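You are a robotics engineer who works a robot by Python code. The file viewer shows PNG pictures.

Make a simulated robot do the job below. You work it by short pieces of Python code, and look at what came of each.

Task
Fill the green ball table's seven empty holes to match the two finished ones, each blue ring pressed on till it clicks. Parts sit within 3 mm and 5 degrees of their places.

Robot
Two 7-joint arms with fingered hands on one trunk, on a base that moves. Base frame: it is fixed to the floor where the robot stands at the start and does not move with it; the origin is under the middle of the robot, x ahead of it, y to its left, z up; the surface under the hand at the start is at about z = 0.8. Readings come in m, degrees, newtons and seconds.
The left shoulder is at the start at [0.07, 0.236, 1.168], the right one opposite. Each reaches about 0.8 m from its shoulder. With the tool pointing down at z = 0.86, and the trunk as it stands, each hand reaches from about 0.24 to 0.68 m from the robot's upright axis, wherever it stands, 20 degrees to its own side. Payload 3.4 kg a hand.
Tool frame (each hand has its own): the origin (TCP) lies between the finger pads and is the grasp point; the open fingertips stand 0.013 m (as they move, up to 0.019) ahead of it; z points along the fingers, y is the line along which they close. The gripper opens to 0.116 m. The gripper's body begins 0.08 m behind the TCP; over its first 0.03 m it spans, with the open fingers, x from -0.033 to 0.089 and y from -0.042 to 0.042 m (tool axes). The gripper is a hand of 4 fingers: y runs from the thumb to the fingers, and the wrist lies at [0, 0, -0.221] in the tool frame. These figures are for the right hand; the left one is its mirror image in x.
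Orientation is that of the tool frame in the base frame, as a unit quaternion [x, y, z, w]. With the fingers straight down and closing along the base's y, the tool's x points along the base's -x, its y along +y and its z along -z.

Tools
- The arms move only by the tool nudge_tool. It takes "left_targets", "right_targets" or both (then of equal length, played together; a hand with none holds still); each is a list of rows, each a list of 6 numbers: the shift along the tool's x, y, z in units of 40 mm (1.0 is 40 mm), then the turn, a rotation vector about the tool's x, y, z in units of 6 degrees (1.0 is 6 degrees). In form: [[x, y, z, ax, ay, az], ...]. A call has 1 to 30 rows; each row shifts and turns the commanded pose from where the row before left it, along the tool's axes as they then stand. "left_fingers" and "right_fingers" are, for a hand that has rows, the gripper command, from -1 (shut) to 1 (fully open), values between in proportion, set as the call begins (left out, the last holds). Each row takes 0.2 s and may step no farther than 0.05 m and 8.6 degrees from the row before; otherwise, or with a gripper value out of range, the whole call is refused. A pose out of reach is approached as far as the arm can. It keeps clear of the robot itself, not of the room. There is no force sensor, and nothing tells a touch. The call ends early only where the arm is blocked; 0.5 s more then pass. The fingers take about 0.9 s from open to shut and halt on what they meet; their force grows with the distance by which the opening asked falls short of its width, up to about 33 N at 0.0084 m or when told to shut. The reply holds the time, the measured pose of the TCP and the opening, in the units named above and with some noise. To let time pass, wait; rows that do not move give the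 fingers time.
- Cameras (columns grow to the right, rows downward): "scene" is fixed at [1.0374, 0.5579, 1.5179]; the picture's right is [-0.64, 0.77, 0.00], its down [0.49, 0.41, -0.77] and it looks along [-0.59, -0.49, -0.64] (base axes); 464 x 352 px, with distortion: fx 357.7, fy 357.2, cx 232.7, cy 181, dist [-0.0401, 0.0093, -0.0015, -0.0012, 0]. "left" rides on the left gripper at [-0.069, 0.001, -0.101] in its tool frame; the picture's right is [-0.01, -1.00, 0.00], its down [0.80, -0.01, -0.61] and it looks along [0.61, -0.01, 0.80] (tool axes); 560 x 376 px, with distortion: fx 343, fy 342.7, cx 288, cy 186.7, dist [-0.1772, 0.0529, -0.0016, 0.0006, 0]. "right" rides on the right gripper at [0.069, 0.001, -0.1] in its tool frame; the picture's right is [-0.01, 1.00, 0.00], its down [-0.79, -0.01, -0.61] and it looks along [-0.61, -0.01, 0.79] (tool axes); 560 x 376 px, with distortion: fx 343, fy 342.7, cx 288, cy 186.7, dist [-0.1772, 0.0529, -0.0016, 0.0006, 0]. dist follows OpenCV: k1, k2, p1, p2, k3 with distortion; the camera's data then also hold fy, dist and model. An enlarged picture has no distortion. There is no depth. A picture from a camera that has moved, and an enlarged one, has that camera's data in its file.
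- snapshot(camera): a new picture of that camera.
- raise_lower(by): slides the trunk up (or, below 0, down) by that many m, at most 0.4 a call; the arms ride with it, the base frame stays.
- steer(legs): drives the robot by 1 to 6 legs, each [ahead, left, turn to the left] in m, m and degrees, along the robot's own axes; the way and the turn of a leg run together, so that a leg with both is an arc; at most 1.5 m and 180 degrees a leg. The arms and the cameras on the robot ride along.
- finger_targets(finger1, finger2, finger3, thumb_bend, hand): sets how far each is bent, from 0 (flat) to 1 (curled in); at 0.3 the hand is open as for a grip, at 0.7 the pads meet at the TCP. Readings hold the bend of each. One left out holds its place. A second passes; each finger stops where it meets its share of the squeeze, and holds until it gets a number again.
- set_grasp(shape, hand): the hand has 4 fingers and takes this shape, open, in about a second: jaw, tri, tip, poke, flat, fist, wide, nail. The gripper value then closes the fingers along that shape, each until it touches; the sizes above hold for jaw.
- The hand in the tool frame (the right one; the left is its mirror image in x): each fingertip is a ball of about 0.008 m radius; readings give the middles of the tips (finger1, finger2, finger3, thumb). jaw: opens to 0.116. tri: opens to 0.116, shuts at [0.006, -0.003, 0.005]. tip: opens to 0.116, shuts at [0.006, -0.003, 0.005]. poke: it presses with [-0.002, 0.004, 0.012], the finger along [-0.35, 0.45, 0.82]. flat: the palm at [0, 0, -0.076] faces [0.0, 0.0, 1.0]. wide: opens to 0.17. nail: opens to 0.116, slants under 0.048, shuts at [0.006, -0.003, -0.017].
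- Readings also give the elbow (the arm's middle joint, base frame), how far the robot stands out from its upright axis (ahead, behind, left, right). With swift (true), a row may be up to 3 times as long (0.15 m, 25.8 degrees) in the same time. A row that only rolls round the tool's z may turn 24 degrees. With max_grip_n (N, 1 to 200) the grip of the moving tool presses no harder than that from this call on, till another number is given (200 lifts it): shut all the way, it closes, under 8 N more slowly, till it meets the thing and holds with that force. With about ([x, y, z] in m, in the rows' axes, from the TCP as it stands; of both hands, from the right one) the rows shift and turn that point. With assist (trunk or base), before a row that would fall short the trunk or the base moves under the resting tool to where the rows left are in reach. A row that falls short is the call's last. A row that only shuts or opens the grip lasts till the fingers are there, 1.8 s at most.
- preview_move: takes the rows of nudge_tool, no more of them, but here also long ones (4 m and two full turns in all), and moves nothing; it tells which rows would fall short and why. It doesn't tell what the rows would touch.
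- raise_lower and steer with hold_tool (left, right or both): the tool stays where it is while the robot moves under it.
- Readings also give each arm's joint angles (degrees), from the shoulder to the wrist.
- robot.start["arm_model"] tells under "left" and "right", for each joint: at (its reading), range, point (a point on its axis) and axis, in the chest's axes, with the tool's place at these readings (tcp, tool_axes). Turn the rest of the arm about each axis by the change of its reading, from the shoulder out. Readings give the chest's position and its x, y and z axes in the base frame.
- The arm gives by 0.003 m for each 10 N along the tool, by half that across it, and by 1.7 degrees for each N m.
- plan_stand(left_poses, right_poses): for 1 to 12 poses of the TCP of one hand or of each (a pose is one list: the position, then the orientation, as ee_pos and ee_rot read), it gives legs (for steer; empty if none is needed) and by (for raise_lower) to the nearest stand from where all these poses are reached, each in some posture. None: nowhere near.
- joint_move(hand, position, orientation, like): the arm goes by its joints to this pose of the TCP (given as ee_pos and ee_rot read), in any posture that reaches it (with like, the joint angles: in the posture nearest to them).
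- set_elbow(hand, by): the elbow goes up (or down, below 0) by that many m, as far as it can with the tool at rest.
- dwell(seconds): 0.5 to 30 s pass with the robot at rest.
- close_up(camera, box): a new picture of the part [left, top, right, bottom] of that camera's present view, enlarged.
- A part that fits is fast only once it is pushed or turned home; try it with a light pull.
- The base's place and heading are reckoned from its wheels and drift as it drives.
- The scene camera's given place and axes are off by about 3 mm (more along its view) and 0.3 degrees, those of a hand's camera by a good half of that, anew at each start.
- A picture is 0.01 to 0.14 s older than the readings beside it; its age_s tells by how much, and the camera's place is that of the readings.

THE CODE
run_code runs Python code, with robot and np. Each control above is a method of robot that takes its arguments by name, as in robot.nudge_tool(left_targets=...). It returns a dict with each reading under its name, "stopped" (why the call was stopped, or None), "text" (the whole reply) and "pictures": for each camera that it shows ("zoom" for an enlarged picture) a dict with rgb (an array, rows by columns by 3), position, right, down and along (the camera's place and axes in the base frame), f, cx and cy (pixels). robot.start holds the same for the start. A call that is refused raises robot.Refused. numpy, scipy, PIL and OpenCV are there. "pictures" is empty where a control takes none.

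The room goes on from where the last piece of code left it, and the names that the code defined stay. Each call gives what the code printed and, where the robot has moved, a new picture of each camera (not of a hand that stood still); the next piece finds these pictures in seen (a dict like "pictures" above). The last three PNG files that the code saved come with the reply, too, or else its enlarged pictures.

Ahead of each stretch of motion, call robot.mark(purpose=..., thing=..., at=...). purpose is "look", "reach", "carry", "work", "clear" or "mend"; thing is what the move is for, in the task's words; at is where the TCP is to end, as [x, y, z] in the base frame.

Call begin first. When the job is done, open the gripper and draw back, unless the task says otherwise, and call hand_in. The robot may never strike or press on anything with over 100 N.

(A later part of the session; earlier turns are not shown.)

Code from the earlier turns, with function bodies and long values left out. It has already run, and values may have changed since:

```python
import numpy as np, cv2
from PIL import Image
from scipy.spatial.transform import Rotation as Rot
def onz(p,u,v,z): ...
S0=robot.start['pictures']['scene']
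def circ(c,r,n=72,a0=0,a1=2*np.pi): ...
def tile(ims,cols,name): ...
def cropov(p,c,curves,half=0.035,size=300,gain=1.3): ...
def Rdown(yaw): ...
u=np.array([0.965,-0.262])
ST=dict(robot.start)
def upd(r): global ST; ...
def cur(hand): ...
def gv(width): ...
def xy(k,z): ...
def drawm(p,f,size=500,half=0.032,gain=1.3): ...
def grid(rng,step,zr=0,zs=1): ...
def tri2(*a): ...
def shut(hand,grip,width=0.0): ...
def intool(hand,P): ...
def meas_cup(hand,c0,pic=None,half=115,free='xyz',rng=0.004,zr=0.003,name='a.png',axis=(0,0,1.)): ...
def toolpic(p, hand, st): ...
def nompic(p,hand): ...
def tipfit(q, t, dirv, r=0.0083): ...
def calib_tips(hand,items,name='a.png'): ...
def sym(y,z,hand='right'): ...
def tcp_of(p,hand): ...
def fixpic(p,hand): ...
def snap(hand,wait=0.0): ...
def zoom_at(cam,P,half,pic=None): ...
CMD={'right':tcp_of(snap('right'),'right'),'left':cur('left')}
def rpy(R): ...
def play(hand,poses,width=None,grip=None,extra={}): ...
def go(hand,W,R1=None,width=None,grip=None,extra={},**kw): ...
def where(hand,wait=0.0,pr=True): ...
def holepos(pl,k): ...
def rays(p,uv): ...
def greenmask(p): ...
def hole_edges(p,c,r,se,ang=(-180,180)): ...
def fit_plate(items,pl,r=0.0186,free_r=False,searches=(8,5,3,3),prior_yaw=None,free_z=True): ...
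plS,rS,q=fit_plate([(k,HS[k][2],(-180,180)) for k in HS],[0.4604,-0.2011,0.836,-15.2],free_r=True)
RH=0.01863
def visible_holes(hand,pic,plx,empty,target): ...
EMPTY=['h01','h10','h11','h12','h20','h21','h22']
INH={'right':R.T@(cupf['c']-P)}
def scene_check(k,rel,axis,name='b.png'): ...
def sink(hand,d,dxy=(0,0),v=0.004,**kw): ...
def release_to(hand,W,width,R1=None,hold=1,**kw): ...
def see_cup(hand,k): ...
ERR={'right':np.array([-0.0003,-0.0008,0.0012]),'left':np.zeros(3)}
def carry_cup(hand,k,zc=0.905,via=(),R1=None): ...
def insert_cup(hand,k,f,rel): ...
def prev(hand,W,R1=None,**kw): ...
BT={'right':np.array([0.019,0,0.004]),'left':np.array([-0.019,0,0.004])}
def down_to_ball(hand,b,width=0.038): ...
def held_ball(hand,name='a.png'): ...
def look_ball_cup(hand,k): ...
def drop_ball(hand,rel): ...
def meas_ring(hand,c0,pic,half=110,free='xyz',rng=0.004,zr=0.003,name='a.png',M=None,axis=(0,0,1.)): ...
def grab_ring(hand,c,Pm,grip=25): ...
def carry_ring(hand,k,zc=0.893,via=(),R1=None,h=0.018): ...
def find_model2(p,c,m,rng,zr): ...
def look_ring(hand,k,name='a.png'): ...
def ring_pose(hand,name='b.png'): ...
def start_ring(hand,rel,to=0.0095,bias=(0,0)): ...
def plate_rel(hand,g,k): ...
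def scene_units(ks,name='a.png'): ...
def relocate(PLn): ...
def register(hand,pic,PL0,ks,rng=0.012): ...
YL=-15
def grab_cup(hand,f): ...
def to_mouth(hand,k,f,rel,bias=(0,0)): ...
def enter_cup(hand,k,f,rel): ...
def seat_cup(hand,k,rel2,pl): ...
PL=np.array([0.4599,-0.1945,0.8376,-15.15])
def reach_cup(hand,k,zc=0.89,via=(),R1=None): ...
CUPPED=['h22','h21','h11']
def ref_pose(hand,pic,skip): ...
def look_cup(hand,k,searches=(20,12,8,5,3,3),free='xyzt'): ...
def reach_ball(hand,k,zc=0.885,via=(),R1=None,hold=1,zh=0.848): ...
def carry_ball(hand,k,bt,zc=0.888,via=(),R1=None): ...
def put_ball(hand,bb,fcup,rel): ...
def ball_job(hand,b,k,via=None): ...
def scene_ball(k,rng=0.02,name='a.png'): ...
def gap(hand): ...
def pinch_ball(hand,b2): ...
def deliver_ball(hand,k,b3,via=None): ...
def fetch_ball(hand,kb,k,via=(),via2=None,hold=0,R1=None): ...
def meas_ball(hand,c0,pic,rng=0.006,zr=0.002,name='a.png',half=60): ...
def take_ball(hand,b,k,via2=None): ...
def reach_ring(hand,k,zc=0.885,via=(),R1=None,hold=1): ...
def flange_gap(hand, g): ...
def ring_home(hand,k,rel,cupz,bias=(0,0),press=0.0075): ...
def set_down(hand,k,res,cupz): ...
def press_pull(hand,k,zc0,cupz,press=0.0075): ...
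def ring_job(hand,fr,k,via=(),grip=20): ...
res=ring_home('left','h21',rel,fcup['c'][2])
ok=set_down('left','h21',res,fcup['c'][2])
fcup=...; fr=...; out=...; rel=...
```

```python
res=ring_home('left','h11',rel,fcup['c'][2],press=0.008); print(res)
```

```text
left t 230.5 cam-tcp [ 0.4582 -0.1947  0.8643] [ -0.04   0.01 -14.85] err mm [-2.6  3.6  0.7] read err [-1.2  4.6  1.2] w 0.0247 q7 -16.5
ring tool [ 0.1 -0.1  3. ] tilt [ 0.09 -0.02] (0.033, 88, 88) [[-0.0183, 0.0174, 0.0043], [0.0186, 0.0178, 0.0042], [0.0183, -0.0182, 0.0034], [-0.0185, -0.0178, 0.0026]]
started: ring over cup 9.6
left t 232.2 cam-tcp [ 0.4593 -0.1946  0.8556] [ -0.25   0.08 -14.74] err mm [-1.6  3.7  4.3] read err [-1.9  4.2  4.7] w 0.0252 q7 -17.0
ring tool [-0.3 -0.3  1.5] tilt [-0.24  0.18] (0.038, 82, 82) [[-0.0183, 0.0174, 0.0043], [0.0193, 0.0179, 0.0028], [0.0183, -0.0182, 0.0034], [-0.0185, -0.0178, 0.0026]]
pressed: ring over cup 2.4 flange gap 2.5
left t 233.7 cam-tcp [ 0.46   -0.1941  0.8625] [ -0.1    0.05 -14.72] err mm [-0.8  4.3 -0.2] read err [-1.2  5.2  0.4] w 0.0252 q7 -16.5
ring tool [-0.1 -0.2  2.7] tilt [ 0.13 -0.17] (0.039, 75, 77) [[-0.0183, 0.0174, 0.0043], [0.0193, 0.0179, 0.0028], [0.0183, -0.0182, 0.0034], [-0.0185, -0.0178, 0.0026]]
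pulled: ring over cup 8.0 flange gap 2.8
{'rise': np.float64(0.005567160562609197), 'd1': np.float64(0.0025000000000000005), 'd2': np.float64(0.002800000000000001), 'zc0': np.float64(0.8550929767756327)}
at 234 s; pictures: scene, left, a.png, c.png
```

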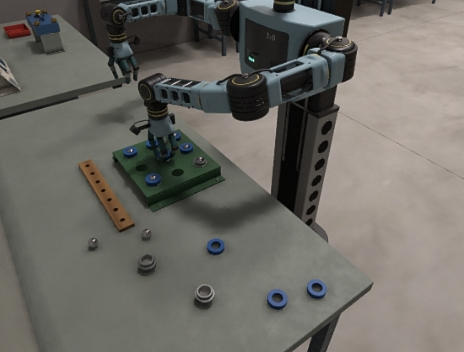

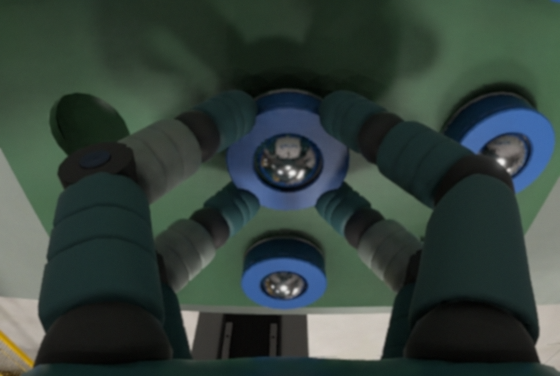

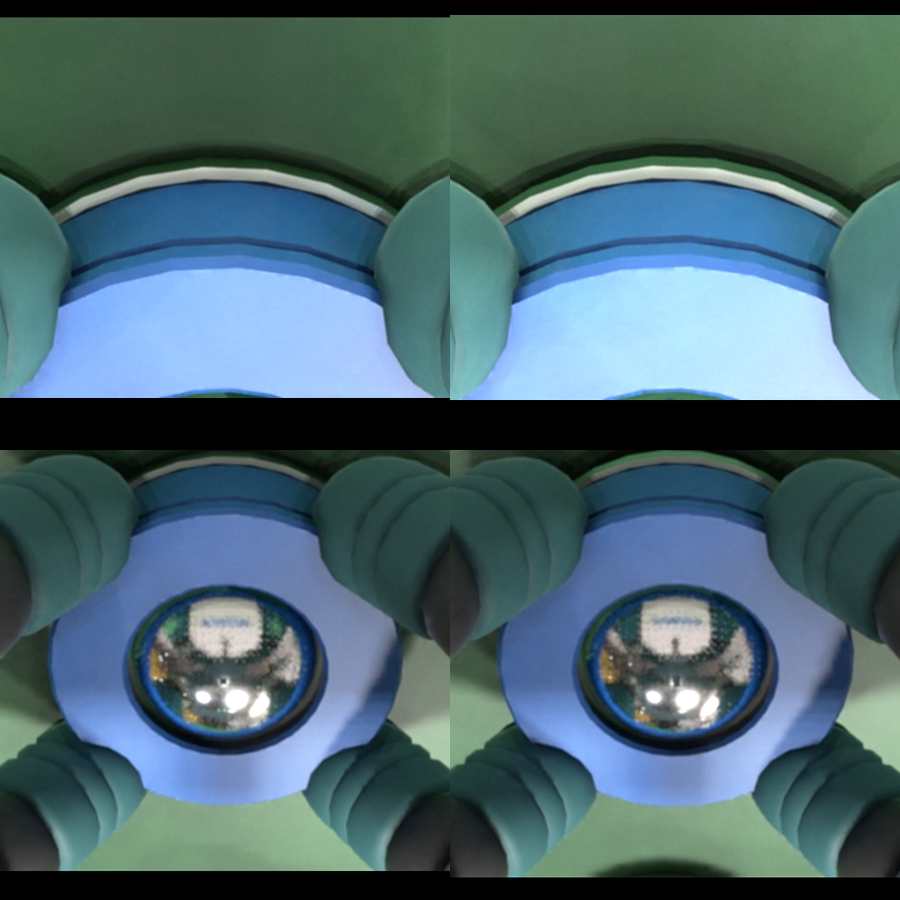

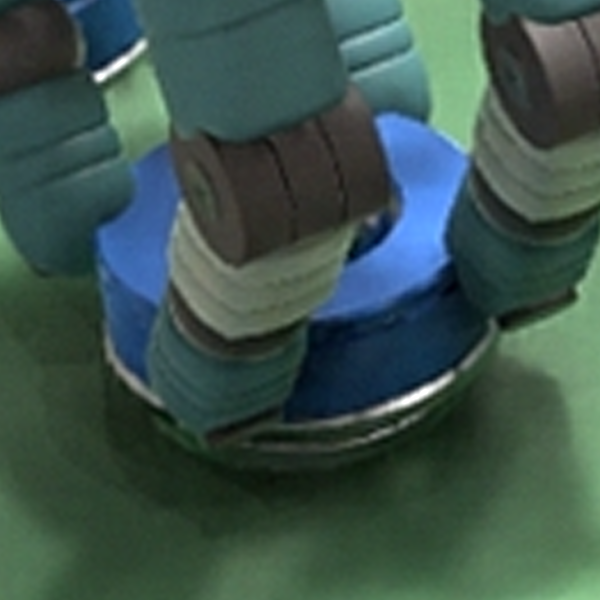

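```python
res['zc0']-=0.0014
ok=set_down('left','h11',res,fcup['c'][2]-0.0014); out=None
ERR['left']=np.array([-0.0014,0.0035,0.0])
if ok:
    fr=reach_ring('left','r6')
    scene_units(['fB','h21','h11'],'c.png')
    out=ring_job('left',fr,'h20')
    if out: g,fcup,rel=out
```

```text
left t 235.2 cam-tcp [ 0.459  -0.1949  0.857 ] [ -0.15   0.1  -14.68] err mm [-1.8  3.5  0.3] read err [-1.4  4.6  1.4] w 0.0252 q7 -16.7
ring tool [-0.4 -0.3  2.2] tilt [-0.34  0.07] (0.048, 87, 88) [[-0.0183, 0.0174, 0.0043], [0.0193, 0.0179, 0.0028], [0.0183, -0.0182, 0.0034], [-0.0185, -0.0178, 0.0026]]
set down: ring over cup 4.5
left t 241.6 cam-tcp [0.5523 0.4131 0.8419] [ -0.17   0.07 -14.76] err mm [-1.7  3.  -0.1] read err [-1.   3.9  0.3] w 0.0446 q7 -91.6
r6 [0.5523 0.4134 0.8122] (0.044, 186, 195) vs guess [-0.3 -0.2  0.2]
fB apparent height mm 16.72 across 0.05 (0.133, 92, 127)
h21 apparent height mm 16.64 across 0.5 (0.136, 92, 127)
h11 apparent height mm 17.17 across -0.14 (0.167, 101, 127)
left t 244.3 cam-tcp [0.5535 0.4145 0.8145] [ -0.27   0.03 -14.82] err mm [-0.5  4.   0. ] read err [-1.7  4.5  0.5] w 0.0255 q7 -92.1
held: tool [-1.3 -0.4  2.6] tilt [-0.31  0.47] (0.052, 154, 157) [[-0.0194, 0.0199, 0.0047], [0.0197, 0.0183, 0.0039], [0.0184, -0.017, 0.003], [-0.0199, -0.0201, 0.004]]
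left t 250.3 cam-tcp [ 0.4036 -0.0907  0.8712] [ -0.16   0.13 -14.73] err mm [-1.5  3.6  0.1] read err [-1.2  3.5  0.3] w 0.0257 q7 -2.7
ring tool [-2.5 -0.6  2.6] tilt [1.69 0.1 ] (0.055, 84, 84) | cup vs plate [-0.1  0.5  0.8] (0.091, 140, 170)
ring-cup mm [ 1.16 -0.89 17.71]
at 250 s; pictures: scene, left, c.png, b.png, a.png
```

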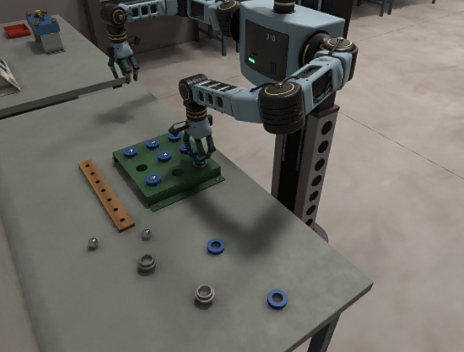

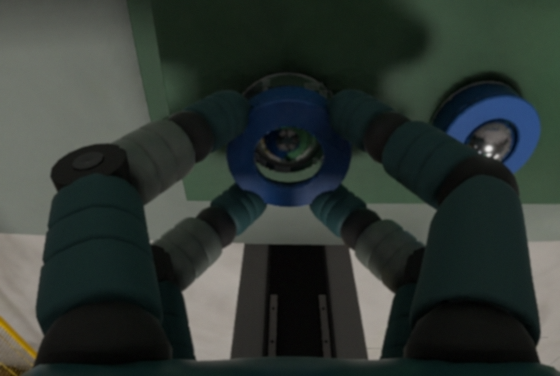

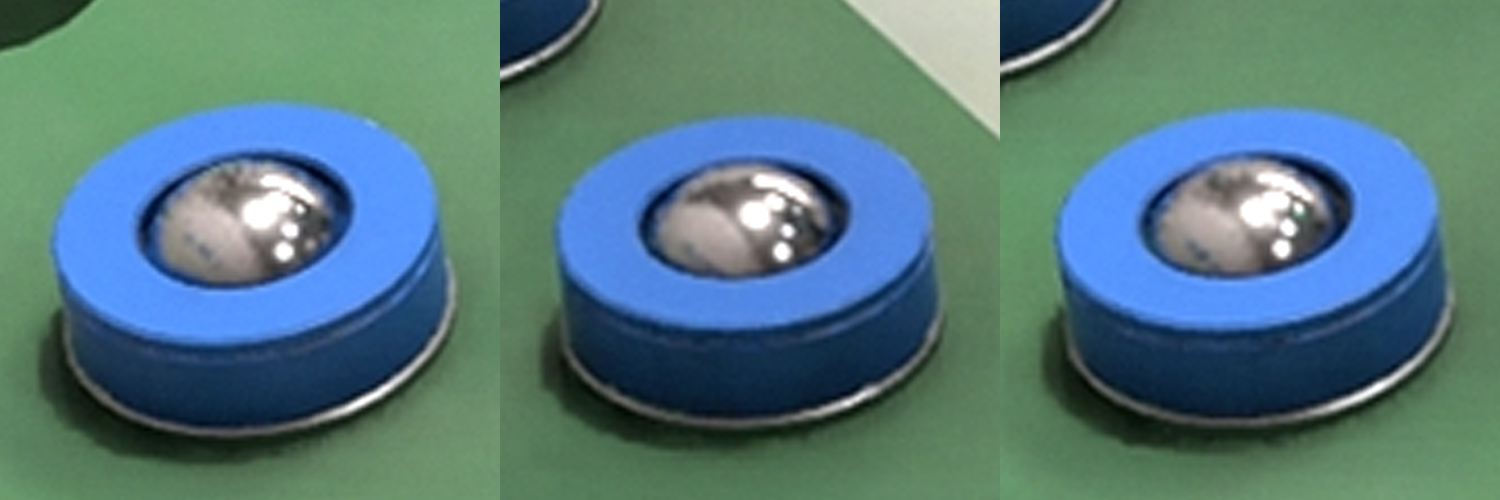

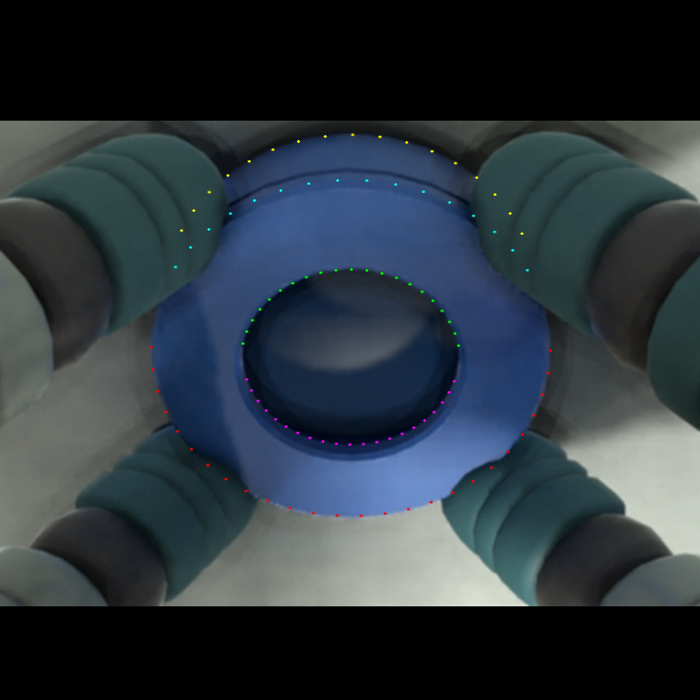

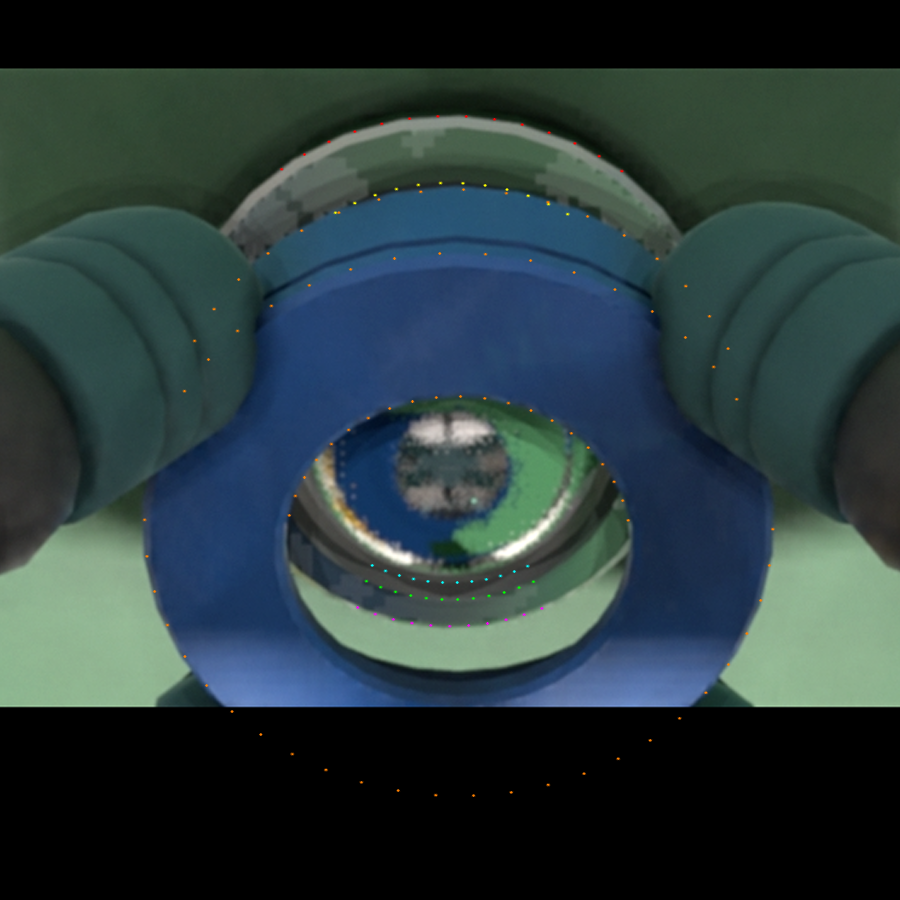

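```python
res=ring_home('left','h20',rel,fcup['c'][2],bias=(0.0003,0),press=0.008); print(res)
```

```text
left t 251.8 cam-tcp [ 0.4035 -0.0906  0.8613] [ -0.05   0.03 -14.76] err mm [-0.7  2.8 -0.5] read err [-1.9  3.6 -0.8] w 0.0261 q7 -2.7
ring tool [-2.9 -0.7  2. ] tilt [ 1.01 -1.09] (0.045, 74, 77) [[-0.0197, 0.0203, 0.0046], [0.0192, 0.0165, 0.0043], [0.0192, -0.0163, 0.0031], [-0.0196, -0.0206, 0.0041]]
started: ring over cup 8.5
left t 253.5 cam-tcp [ 0.4022 -0.0915  0.8553] [ -0.09  -0.17 -14.77] err mm [-2.1  2.   5.8] read err [-2.4  3.1  6. ] w 0.0268 q7 -2.6
ring tool [-3.1 -0.4  0.9] tilt [ 0.7  -0.21] (0.097, 94, 102) [[-0.0197, 0.0203, 0.0046], [0.0192, 0.0165, 0.0043], [0.0192, -0.0163, 0.0031], [-0.0196, -0.0206, 0.0041]]
pressed: ring over cup 3.6 flange gap 2.0
left t 255.0 cam-tcp [ 0.4039 -0.09    0.8612] [ -0.08  -0.01 -14.78] err mm [-0.3  3.5  0.3] read err [-0.4  4.1  2. ] w 0.0267 q7 -2.8
ring tool [-3.4 -0.5  1.7] tilt [ 1.52 -0.21] (0.067, 84, 89) [[-0.0197, 0.0203, 0.0046], [0.0192, 0.0165, 0.0043], [0.0192, -0.0163, 0.0031], [-0.0196, -0.0206, 0.0041]]
pulled: ring over cup 8.6 flange gap 1.5
{'rise': np.float64(0.005046756002719643), 'd1': np.float64(0.0020000000000000005), 'd2': np.float64(0.0015000000000000002), 'zc0': np.float64(0.8533128318171992)}
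at 255 s; pictures: scene, left, a.png, c.png
```

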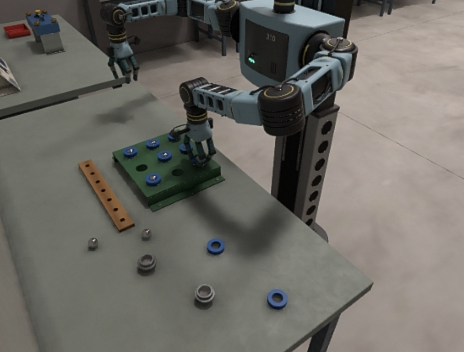

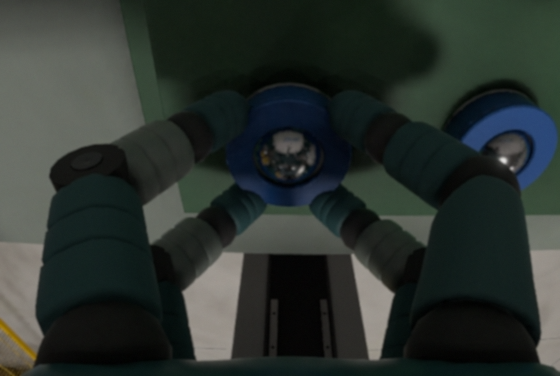

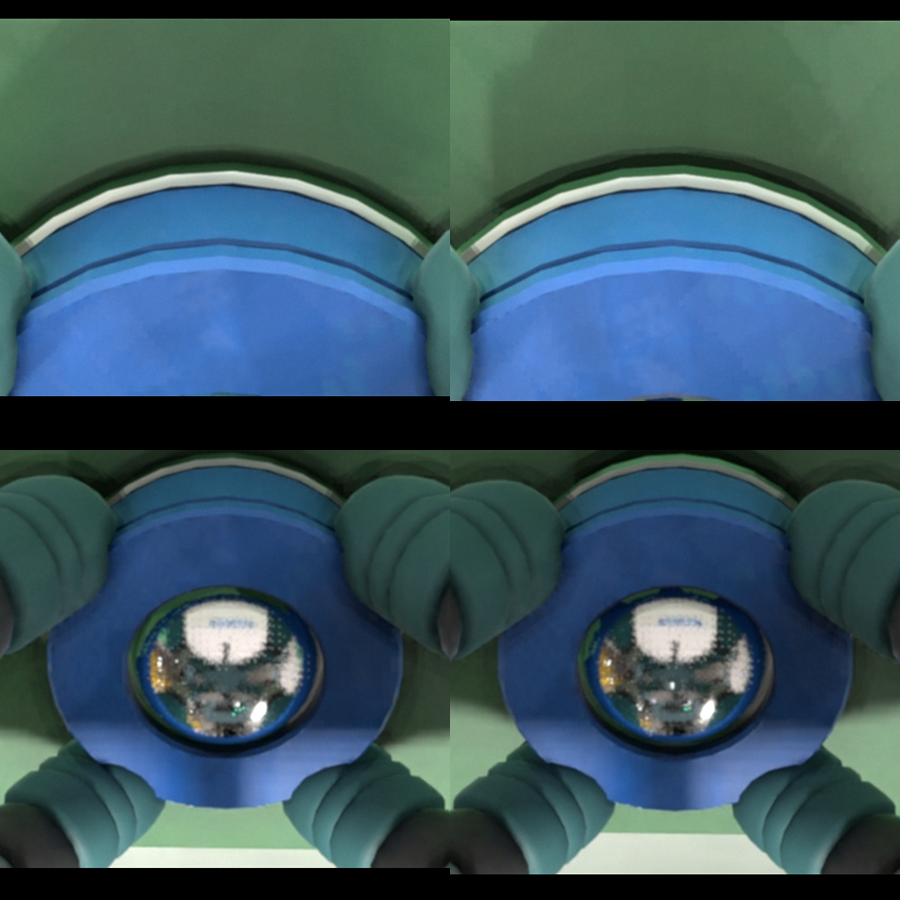

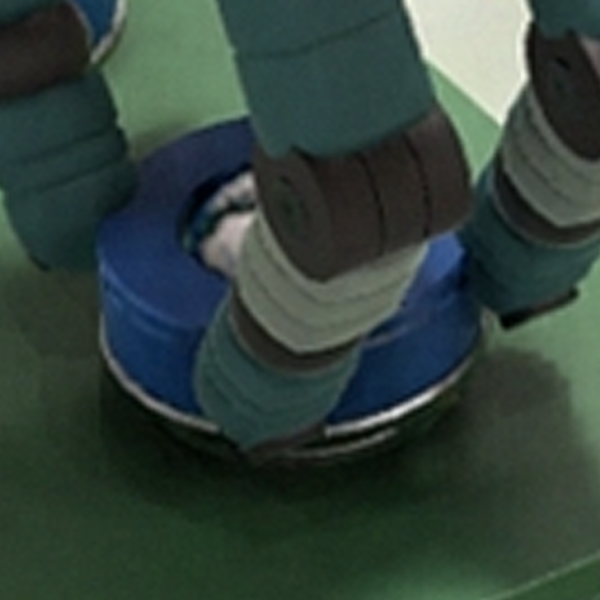

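```python
res['zc0']-=0.0007
ok=set_down('left','h20',res,fcup['c'][2]-0.0007)
print('neighbour bench',onz(S0,100,88,0.8),onz(S0,0,110,0.8),onz(S0,115,68,0.8),'our corner',onz(S0,157,96,0.8))
bx,by,hd=ST['robot x, y, heading']
def stand_dist(leg):
    h=np.radians(hd+leg[2]/2); p=np.array([bx,by])+np.array([[np.cos(h),-np.sin(h)],[np.sin(h),np.cos(h)]])@leg[:2]; H=np.radians(hd+leg[2])
    sh=np.r_[p+np.array([[np.cos(H),-np.sin(H)],[np.sin(H),np.cos(H)]])@[0.066,0.236],1.17]; o={}
    for k in ('c4','c5','b1','b2','r3','r5'):
        T=xy(k,.815 if k[0]!='c' else .833)-(Rdown(YL)@BT['left'] if k[0]=='b' else 0); o[k]=round(float(np.linalg.norm(T+[0,0,.221]-sh)),3)
    for k in ('h10','h01'): o[k]=round(float(np.linalg.norm(holepos(PL,k)+[-.018,0.005,.06+.221]-sh)),3)
    return p.round(3),round(float(p@u[:2] if False else p@[.965,-.262]),3),o
for leg in ([0.115,-0.05,-8],[0.13,-0.06,0],[0.10,-0.04,-12],[0.14,-0.07,0]): print(leg,stand_dist(np.array(leg)))
```

```text
left t 256.6 cam-tcp [ 0.4016 -0.0901  0.8557] [ -0.16   0.04 -14.74] err mm [-2.7  3.3  0.1] read err [-1.6  3.8  0.3] w 0.027 q7 -2.6
ring tool [-3.3 -0.5  1.6] tilt [ 1.13 -0.41] (0.089, 87, 92) [[-0.0197, 0.0203, 0.0046], [0.0192, 0.0165, 0.0043], [0.0192, -0.0163, 0.0031], [-0.0196, -0.0206, 0.0041]]
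set down: ring over cup 4.0
neighbour bench [ 0.2469 -0.8836  0.8   ] [ 0.6361 -1.0355  0.8   ] [ 0.0617 -1.0235  0.8   ] our corner [ 0.135  -0.6178  0.8   ]
[0.115, -0.05, -8] (array([ 0.13 , -0.098]), 0.151, {'c4': 0.487, 'c5': 0.482, 'b1': 0.55, 'b2': 0.427, 'r3': 0.356, 'r5': 0.459, 'h10': 0.276, 'h01': 0.389})
[0.13, -0.06, 0] (array([ 0.147, -0.105]), 0.17, {'c4': 0.498, 'c5': 0.488, 'b1': 0.564, 'b2': 0.44, 'r3': 0.364, 'r5': 0.46, 'h10': 0.293, 'h01': 0.406})
[0.1, -0.04, -12] (array([ 0.116, -0.087]), 0.135, {'c4': 0.488, 'c5': 0.482, 'b1': 0.551, 'b2': 0.427, 'r3': 0.356, 'r5': 0.459, 'h10': 0.277, 'h01': 0.39})
[0.14, -0.07, 0] (array([ 0.155, -0.117]), 0.18, {'c4': 0.49, 'c5': 0.485, 'b1': 0.553, 'b2': 0.43, 'r3': 0.359, 'r5': 0.461, 'h10': 0.279, 'h01': 0.392})
at 257 s; pictures: scene, left, 629_zoom.png
```

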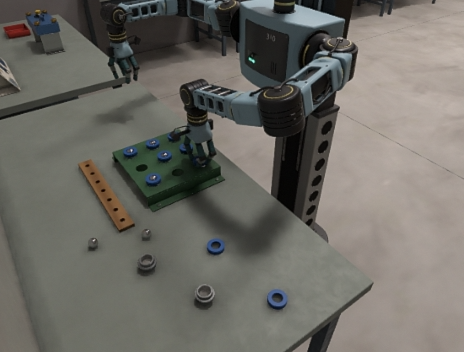

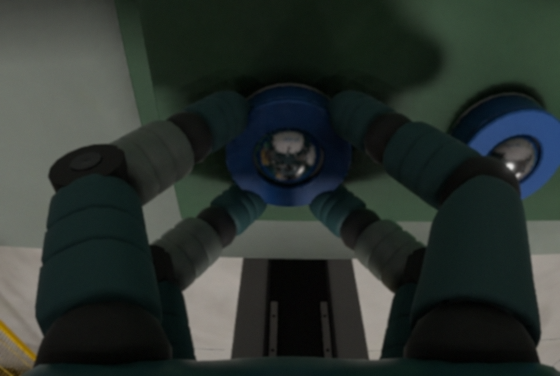

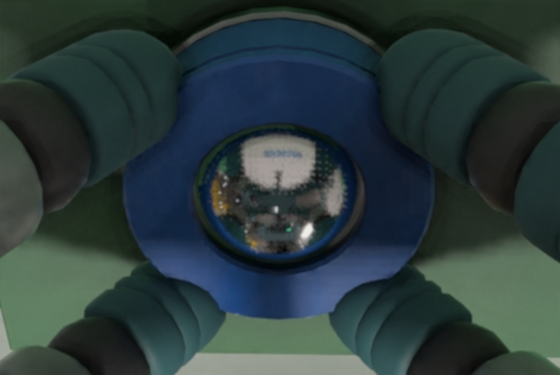

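```python
assert ok
robot.mark(purpose='reach',thing='grey cup',at=xy('c4',.833).tolist())
P=CMD['left'][0]; Rpre=Rot.from_euler('z',8,degrees=True).as_matrix()@CMD['left'][1]
release_to('left',[np.r_[P[:2],.90],[0.634,0.231,0.905]],0.044,Rpre,rad=0.03,vmax=0.045,acc=0.01,rot_span=(0.15,1))
scene_units(['h21','h11','h20'],'c.png')
r=upd(robot.steer(legs=[[0.115,-0.05,-8]])); print(r['text'])
```

```text
h21 apparent height mm 16.65 across 0.48 (0.142, 92, 127)
h11 apparent height mm 17.18 across -0.14 (0.149, 101, 127)
h20 apparent height mm 16.89 across 0.77 (0.121, 94, 127)
time: 263.3
left_ee_pos: [0.7497, 0.0679, 0.9071]
left_ee_rot: [0.127, 0.992, 0.001, 0.0]
left_grip_width: 0.0445
left_shape: jaw
left_bend: [0.55, 0.55, 0.55, 0.55]
left_fingertips: [[-0.0187, 0.0304, 0.005], [0.0183, 0.0303, 0.0042], [0.0184, -0.0292, 0.0048], [-0.0198, -0.0295, 0.0049]]
left_joint angles: [88.4, 63.1, -95.6, 82.7, -90.1, 83.0, -62.5]
left_elbow: [0.5049, 0.2516, 1.1647]
right_ee_pos: [0.3124, -0.6841, 0.9604]
right_ee_rot: [0.066, 0.998, 0.001, -0.001]
right_grip_width: 0.0504
right_shape: jaw
right_bend: [0.53, 0.53, 0.53, 0.53]
right_fingertips: [[0.0184, 0.033, 0.0049], [-0.0195, 0.0332, 0.0038], [-0.019, -0.0328, 0.0038], [0.0185, -0.0336, 0.005]]
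right_joint angles: [72.2, 91.1, -70.8, 104.1, -89.3, 91.3, 88.2]
right_elbow: [0.0161, -0.6075, 1.1774]
trunk travel left (down, up): [-0.68, 0.26]
robot x, y, heading: [0.1248, -0.0981, -22.4]
stands out: [0.61, 0.263, 0.529, 0.565]
chest position: [0.1261, -0.1002, 1.1732]
chest axes: [[0.9243, -0.3816, -0.0016], [0.3816, 0.9243, -0.0001], [0.0015, -0.0005, 1.0]]
at 263 s; pictures: scene, right, left, c.png
```

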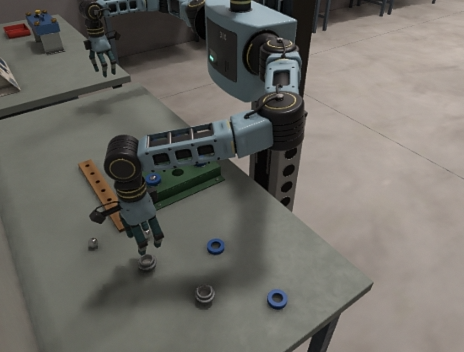

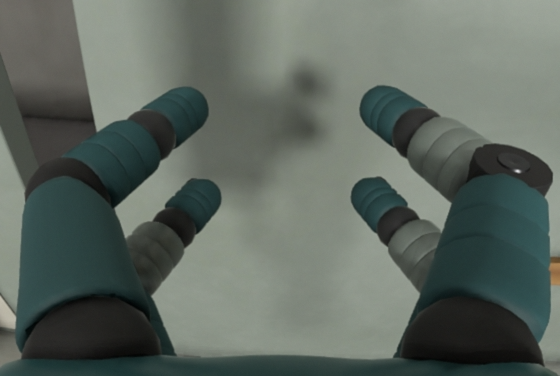

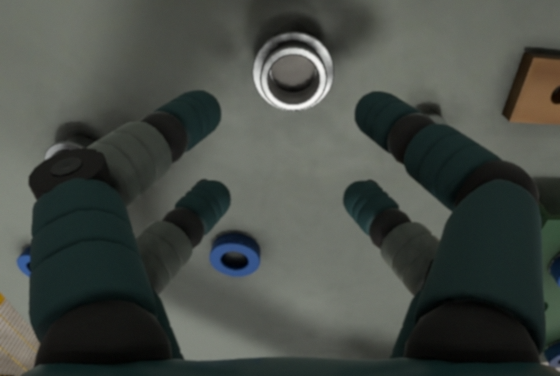

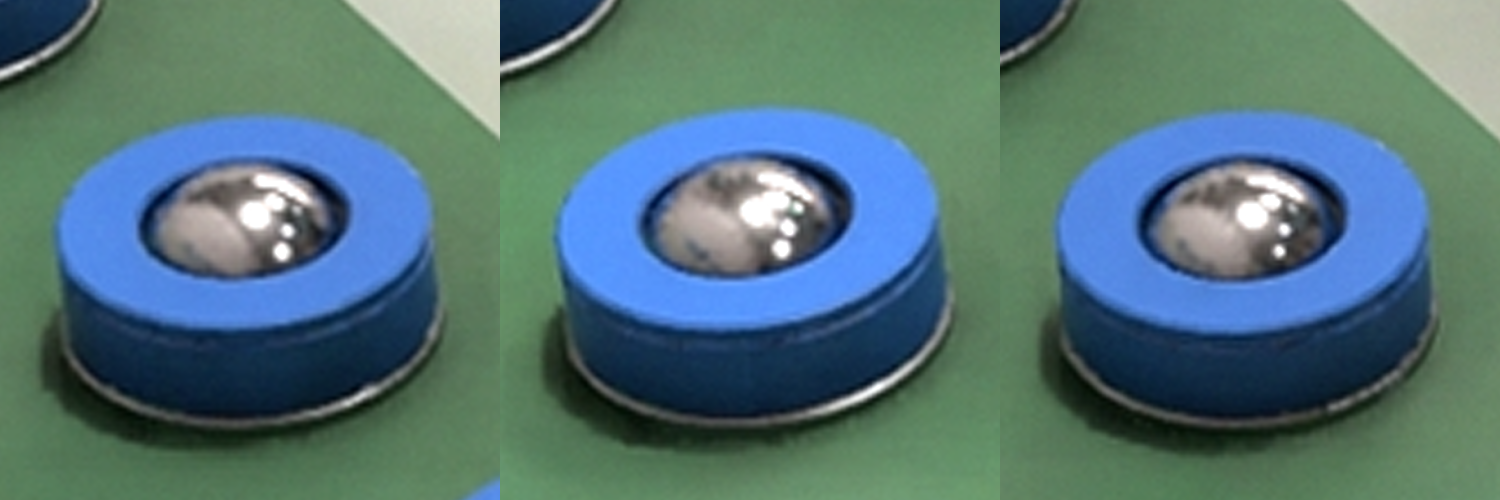

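```python
pic=snap('left'); Pc,Rc=tcp_of(pic,'left'); print(Pc,rpy(Rc),cur('left')[0],rpy(cur('left')[1]))
CMD['left']=((Pc+cur('left')[0]-[0,0,0.001])/2,Rc); CMD['right']=cur('right'); ERR['left']=np.zeros(3)
fc=meas_cup('left',xy('c4',.829),pic,half=80,rng=0.009,zr=0.003); fc['P']=Pc; d4=fc['c']-xy('c4',.8285); print('c4',fc['q'],d4*1000)
fr=meas_ring('left',xy('r3',.812),pic,half=47,rng=0.009,zr=0.003,name='b.png'); d3=fr['c']-xy('r3',.812); print('r3',fr['q'],d3*1000)
```

```text
[0.7505 0.0676 0.9053] [  0.05  -0.2  -14.64] [0.7497 0.0679 0.9071] [  0.11   0.01 -14.59]
c4 (0.077, 334, 372) [ 0.2576  0.8766 -0.942 ]
r3 (0.077, 171, 203) [-0.819  -0.8948 -1.9107]
at 263 s; pictures: a.png, b.png
```

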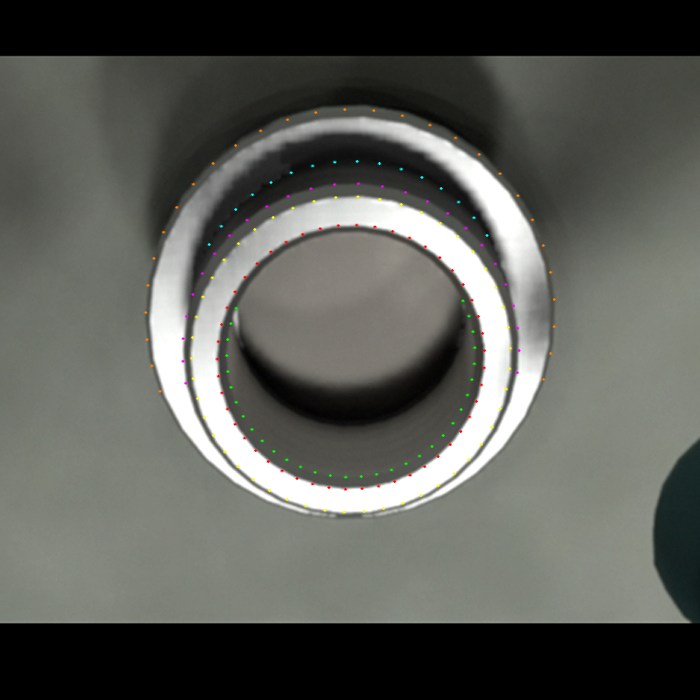

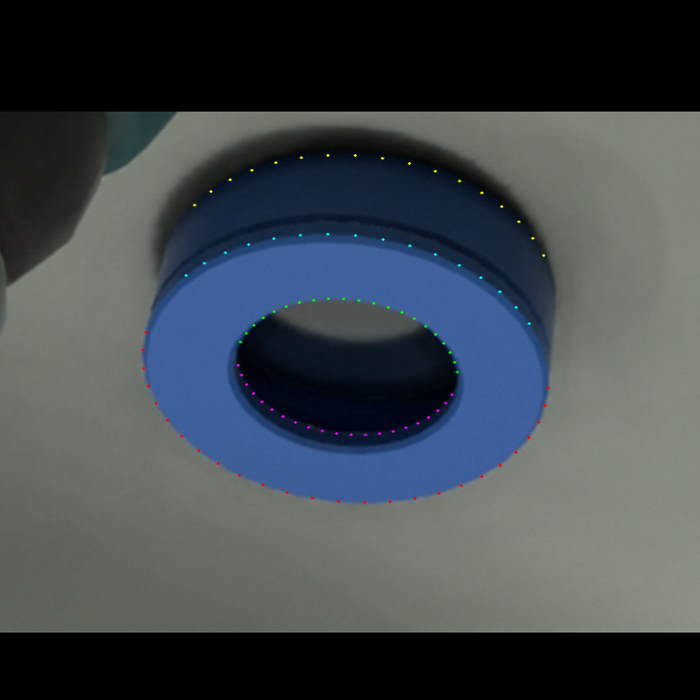

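```python
def look_cup(hand,k,searches=(10,6,4,3),free='xyzt'):
    pic,P,R=where(hand)
    f=meas_cup(hand,P+R@INH[hand],pic,free=free,name=None,rng=0.003,zr=0.002); INH[hand]=R.T@(f['c']-P)
    items=visible_holes(hand,pic,PL,[k],k); pl0=PL.copy()
    d=ref_pose(hand,pic,k)
    if len(d): pl0[:3]+=d.mean(0); print('  by neighbours rel',((f['c']-holepos(pl0,k))*1000).round(2))
    pl,_,q=fit_plate(items,pl0,RH,searches=searches,prior_yaw=PL[3],free_z=False)
    rel=f['c']-holepos(pl,k)
    print('cup tool',(INH[hand]*1000).round(1),'tilt',np.degrees(f['axis'][:2]).round(2),f['q']);print('plate',pl,q);print('rel mm',(rel*1000).round(2))
    tile([drawm(f['p'],f,600,0.04)]+[cropov(p,holepos(pl,kk),[circ(holepos(pl,kk),RH,40)],0.026,600,2.2) for kk,p,a in items],2,'a.png')
    return f,pl,rel
ok=grab_cup('left',fc)
if ok: f,pl,rel=carry_cup('left','h01',zc=0.908); scene_check('h01',rel,f['axis'],'c.png')
```

```text
left t 266.5 cam-tcp [0.7547 0.0627 0.832 ] [  0.    -0.13 -14.71] err mm [ 1.1 -1.2  1. ] read err [ 0.1 -0.4  1. ] w 0.0144 q7 -63.7
held: tool [0.8 1.3 3.5] tilt [0.03 0.18] (0.059, 306, 323) [[-0.0187, 0.0166, 0.0047], [0.0194, 0.0182, 0.0051], [0.0185, -0.0177, 0.0049], [-0.0187, -0.0148, 0.0052]]
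left t 271.2 cam-tcp [ 0.5365 -0.2152  0.8765] [  0.06   0.04 -14.66] err mm [-1.   1.7 -0.5] read err [-0.5  2.2 -0.6] w 0.0163 q7 -5.7
  ref fA [0.4 2.  1.1] (0.062, 112, 113) True
  ref fB [-0.4  0.8  0.6] (0.073, 102, 115) True
  ref h12 [-2.8 -0.3 -2.4] (0.08, 9, 14) False
  ref h11 [-0.   0.6  1.1] (0.103, 120, 146) False
  by neighbours rel [-0.8  -0.01 34.75]
cup tool [0.5 1.1 3.3] tilt [0.21 0.16] (0.067, 294, 315)
plate [  0.4597  -0.1932   0.8385 -15.15  ] {'h01': (31, 29, -0.01)}
rel mm [-0.59  0.09 34.75]
at 271 s; pictures: scene, left, b.png, a.png, c.png
```

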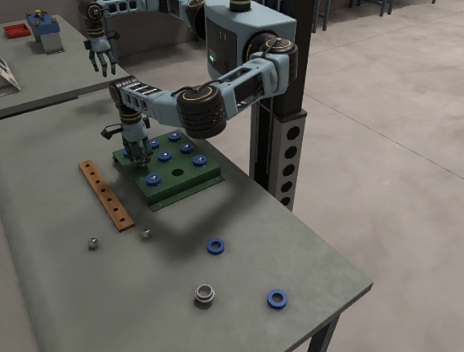

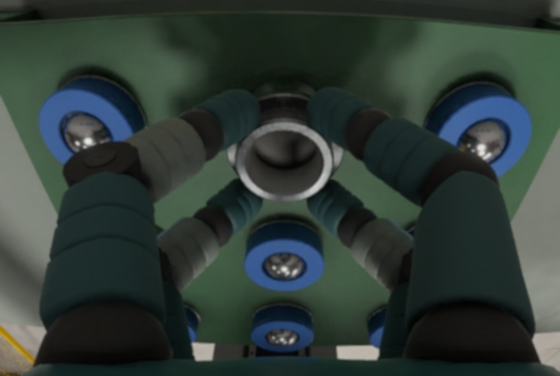

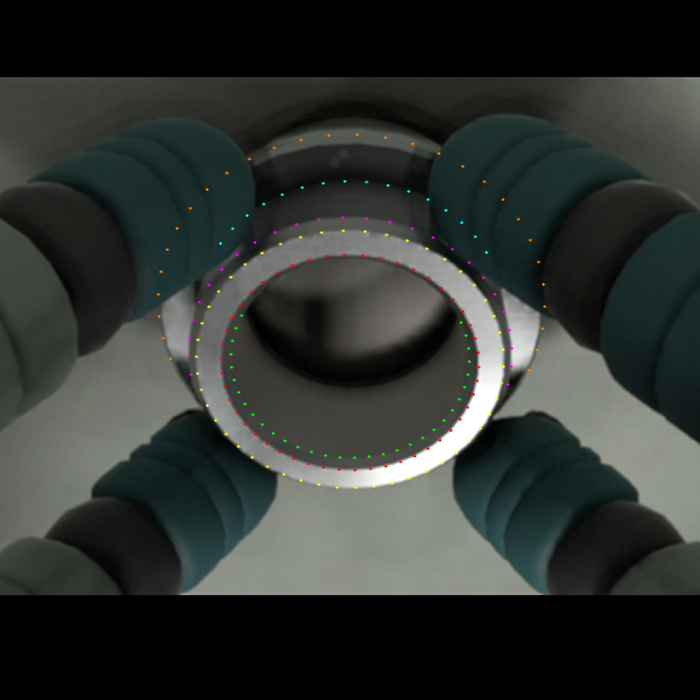

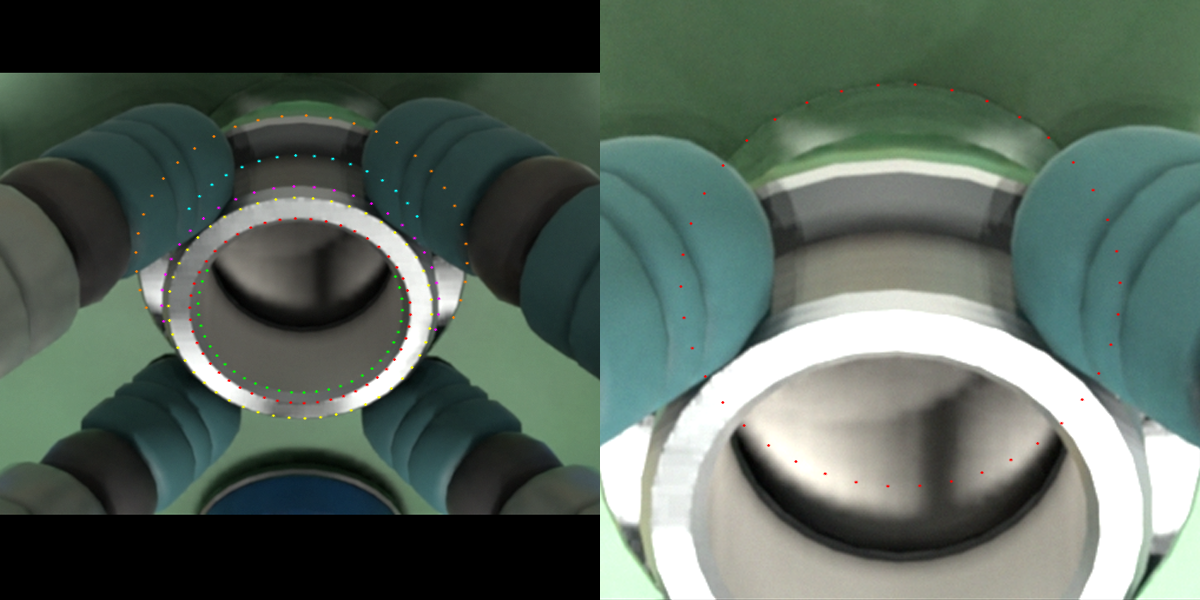

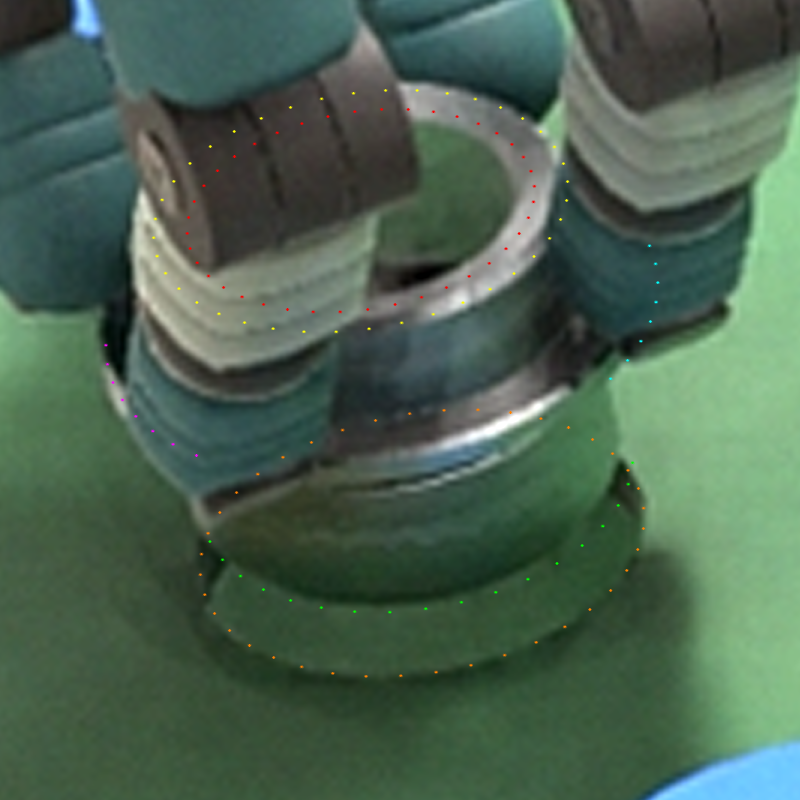

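```python
PL=np.array([0.4598,-0.1934,0.8383,-15.15])
def cup_rel(hand,k):
    pic,P,R=where(hand)
    g=meas_cup(hand,P+R@INH[hand],pic,free='xyzt',name='b.png',rng=0.003,zr=0.002)
    d=ref_pose(hand,pic,k); pl=PL.copy()
    if len(d): pl[:3]+=d.mean(0)
    rel=g['c']-holepos(pl,k); print('rel',(rel*1000).round(2),'tilt',np.degrees(g['axis'][:2]).round(2),g['q']); return g,rel
def cup_in(hand,k,f,rel,refbias=(0,0)):
    P,R=CMD[hand]; dxy=-(rel[:2]-0.025*f['axis'][:2])
    A=P+np.r_[dxy,-max(0,rel[2]-0.0312)]; B=P+np.r_[dxy,-(rel[2]-0.0242)]
    play(hand,[((P+A)/2+np.r_[dxy*0.3,0],R),(A,R),(A+(B-A)*0.4,R),(B,R)])
    g,r2=cup_rel(hand,k)
    if r2[2]>0.0265 or np.linalg.norm(g['axis'][:2])>0.035: print('NOT ENTERED'); return False
    P,R=CMD[hand]; dxy=-0.6*(r2[:2]+np.array(refbias)); B=P+np.r_[dxy,-(r2[2]-0.0123)]
    play(hand,[(P+np.r_[dxy,-0.003],R),(P+np.r_[dxy,-0.008],R),(B,R)])
    g,r3=cup_rel(hand,k)
    if r3[2]<0.0145: EMPTY.remove(k); CUPPED.append(k); return True
    print('NOT SEATED'); return False
ok=cup_in('left','h01',f,rel+[0,-0.0002,0],refbias=(0.0002,0)); print(ok)
```

```text
left t 272.5 cam-tcp [ 0.5388 -0.2165  0.866 ] [  0.12   0.02 -14.65] err mm [ 0.6  0.2 -0.5] read err [-0.7  0.3  0.6] w 0.0163 q7 -6.1
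  ref fA [ 2.   0.1 -0.5] (0.069, 106, 111) True
  ref fB [ 1.2 -1.3 -0.8] (0.072, 94, 108) True
  ref h12 [-3.8  1.   1.1] (0.188, 7, 13) False
  ref h11 [ 1.6 -1.5 -0.6] (0.12, 108, 145) False
rel [-0.11 -0.37 24.99] tilt [0.34 0.19] (0.066, 304, 317)
left t 273.7 cam-tcp [ 0.538  -0.2158  0.8537] [  0.05  -0.08 -14.6 ] err mm [-0.1  0.7 -0.1] read err [1.3 1.1 1.7] w 0.0163 q7 -6.3
  ref fA [1.8 1.3 0.3] (0.094, 89, 98) False
  ref fB [ 0.6 -1.5  0.1] (0.074, 84, 101) True
rel [ 0.2   1.23 11.99] tilt [0.22 0.33] (0.066, 295, 313)
True
at 274 s; pictures: scene, left, b.png
```

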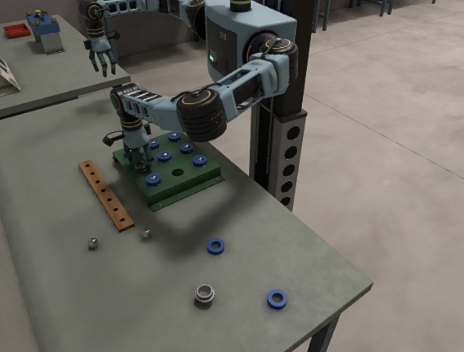

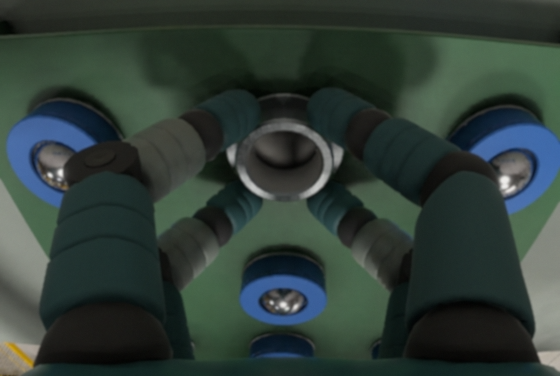

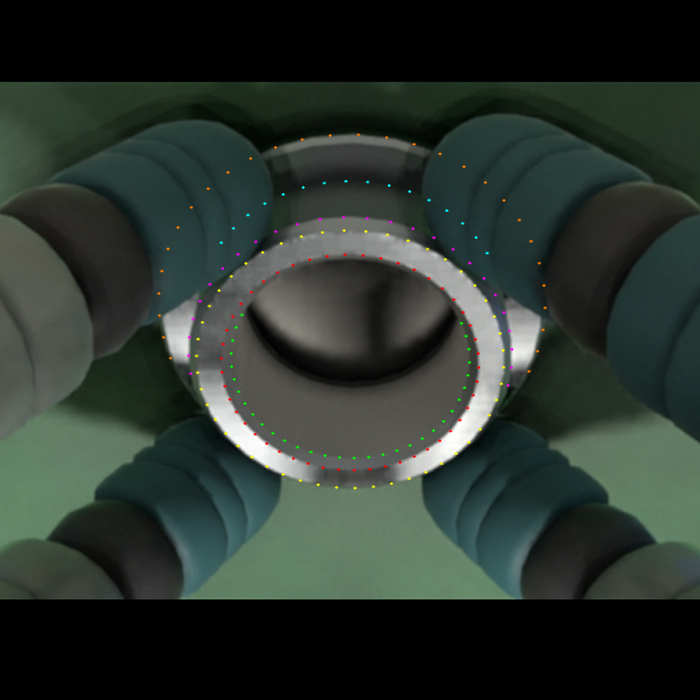

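```python
PL=np.array([0.4607,-0.1938,0.8380,-15.3]); relocate(PL); ERR['left']=np.array([0.0,0.0005,0.0])
fc=reach_cup('left','c5',zc=0.893); ok=False
if fc['q'][1]>250: ok=grab_cup('left',fc)
if ok: f,pl,rel=carry_cup('left','h10',zc=0.903); scene_check('h10',rel,f['axis'],'c.png')
```

```text
left t 279.1 cam-tcp [0.731  0.2288 0.8616] [  0.02  -0.05 -14.68] err mm [ 0.  -0.2 -0.4] read err [-0.2  1.4  0.6] w 0.0404 q7 -82.7
c5 [0.7286 0.2301 0.8284] (0.044, 358, 378) vs guess [-2.3  0.7 -1.6]
left t 281.9 cam-tcp [0.7289 0.2296 0.8336] [  0.03   0.02 -14.63] err mm [ 0.3 -0.6  1.8] read err [-0.6 -0.5  0.4] w 0.015 q7 -83.1
held: tool [ 0.8 -0.3  4.1] tilt [-0.15 -0.31] (0.054, 298, 309) [[-0.0192, 0.0148, 0.0051], [0.0191, 0.0167, 0.0048], [0.0187, -0.0174, 0.0051], [-0.0185, -0.0142, 0.0034]]
left t 286.6 cam-tcp [ 0.4838 -0.1111  0.8774] [  0.12  -0.04 -14.62] err mm [-0.2  1.1 -0.7] read err [ 1.6 -0.9 -0.1] w 0.0141 q7 0.8
  ref h21 [33.7  7.1 28.7] (0.06, 7, 9) False
  ref h11 [-1.1  1.4  0.2] (0.046, 92, 104) True
  ref h20 [-0.3  0.3  0.3] (0.079, 122, 144) True
  by neighbours rel [ 0.35 -0.52 35.1 ]
cup tool [ 0.9 -0.6  4.1] tilt [-1.34  0.85] (0.055, 261, 271)
plate [  0.4599  -0.192    0.8382 -15.3   ] {'h10': (25, 24, 0.01)}
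rel mm [ 0.43 -1.47 35.1 ]
at 287 s; pictures: scene, left, b.png, a.png, c.png
```

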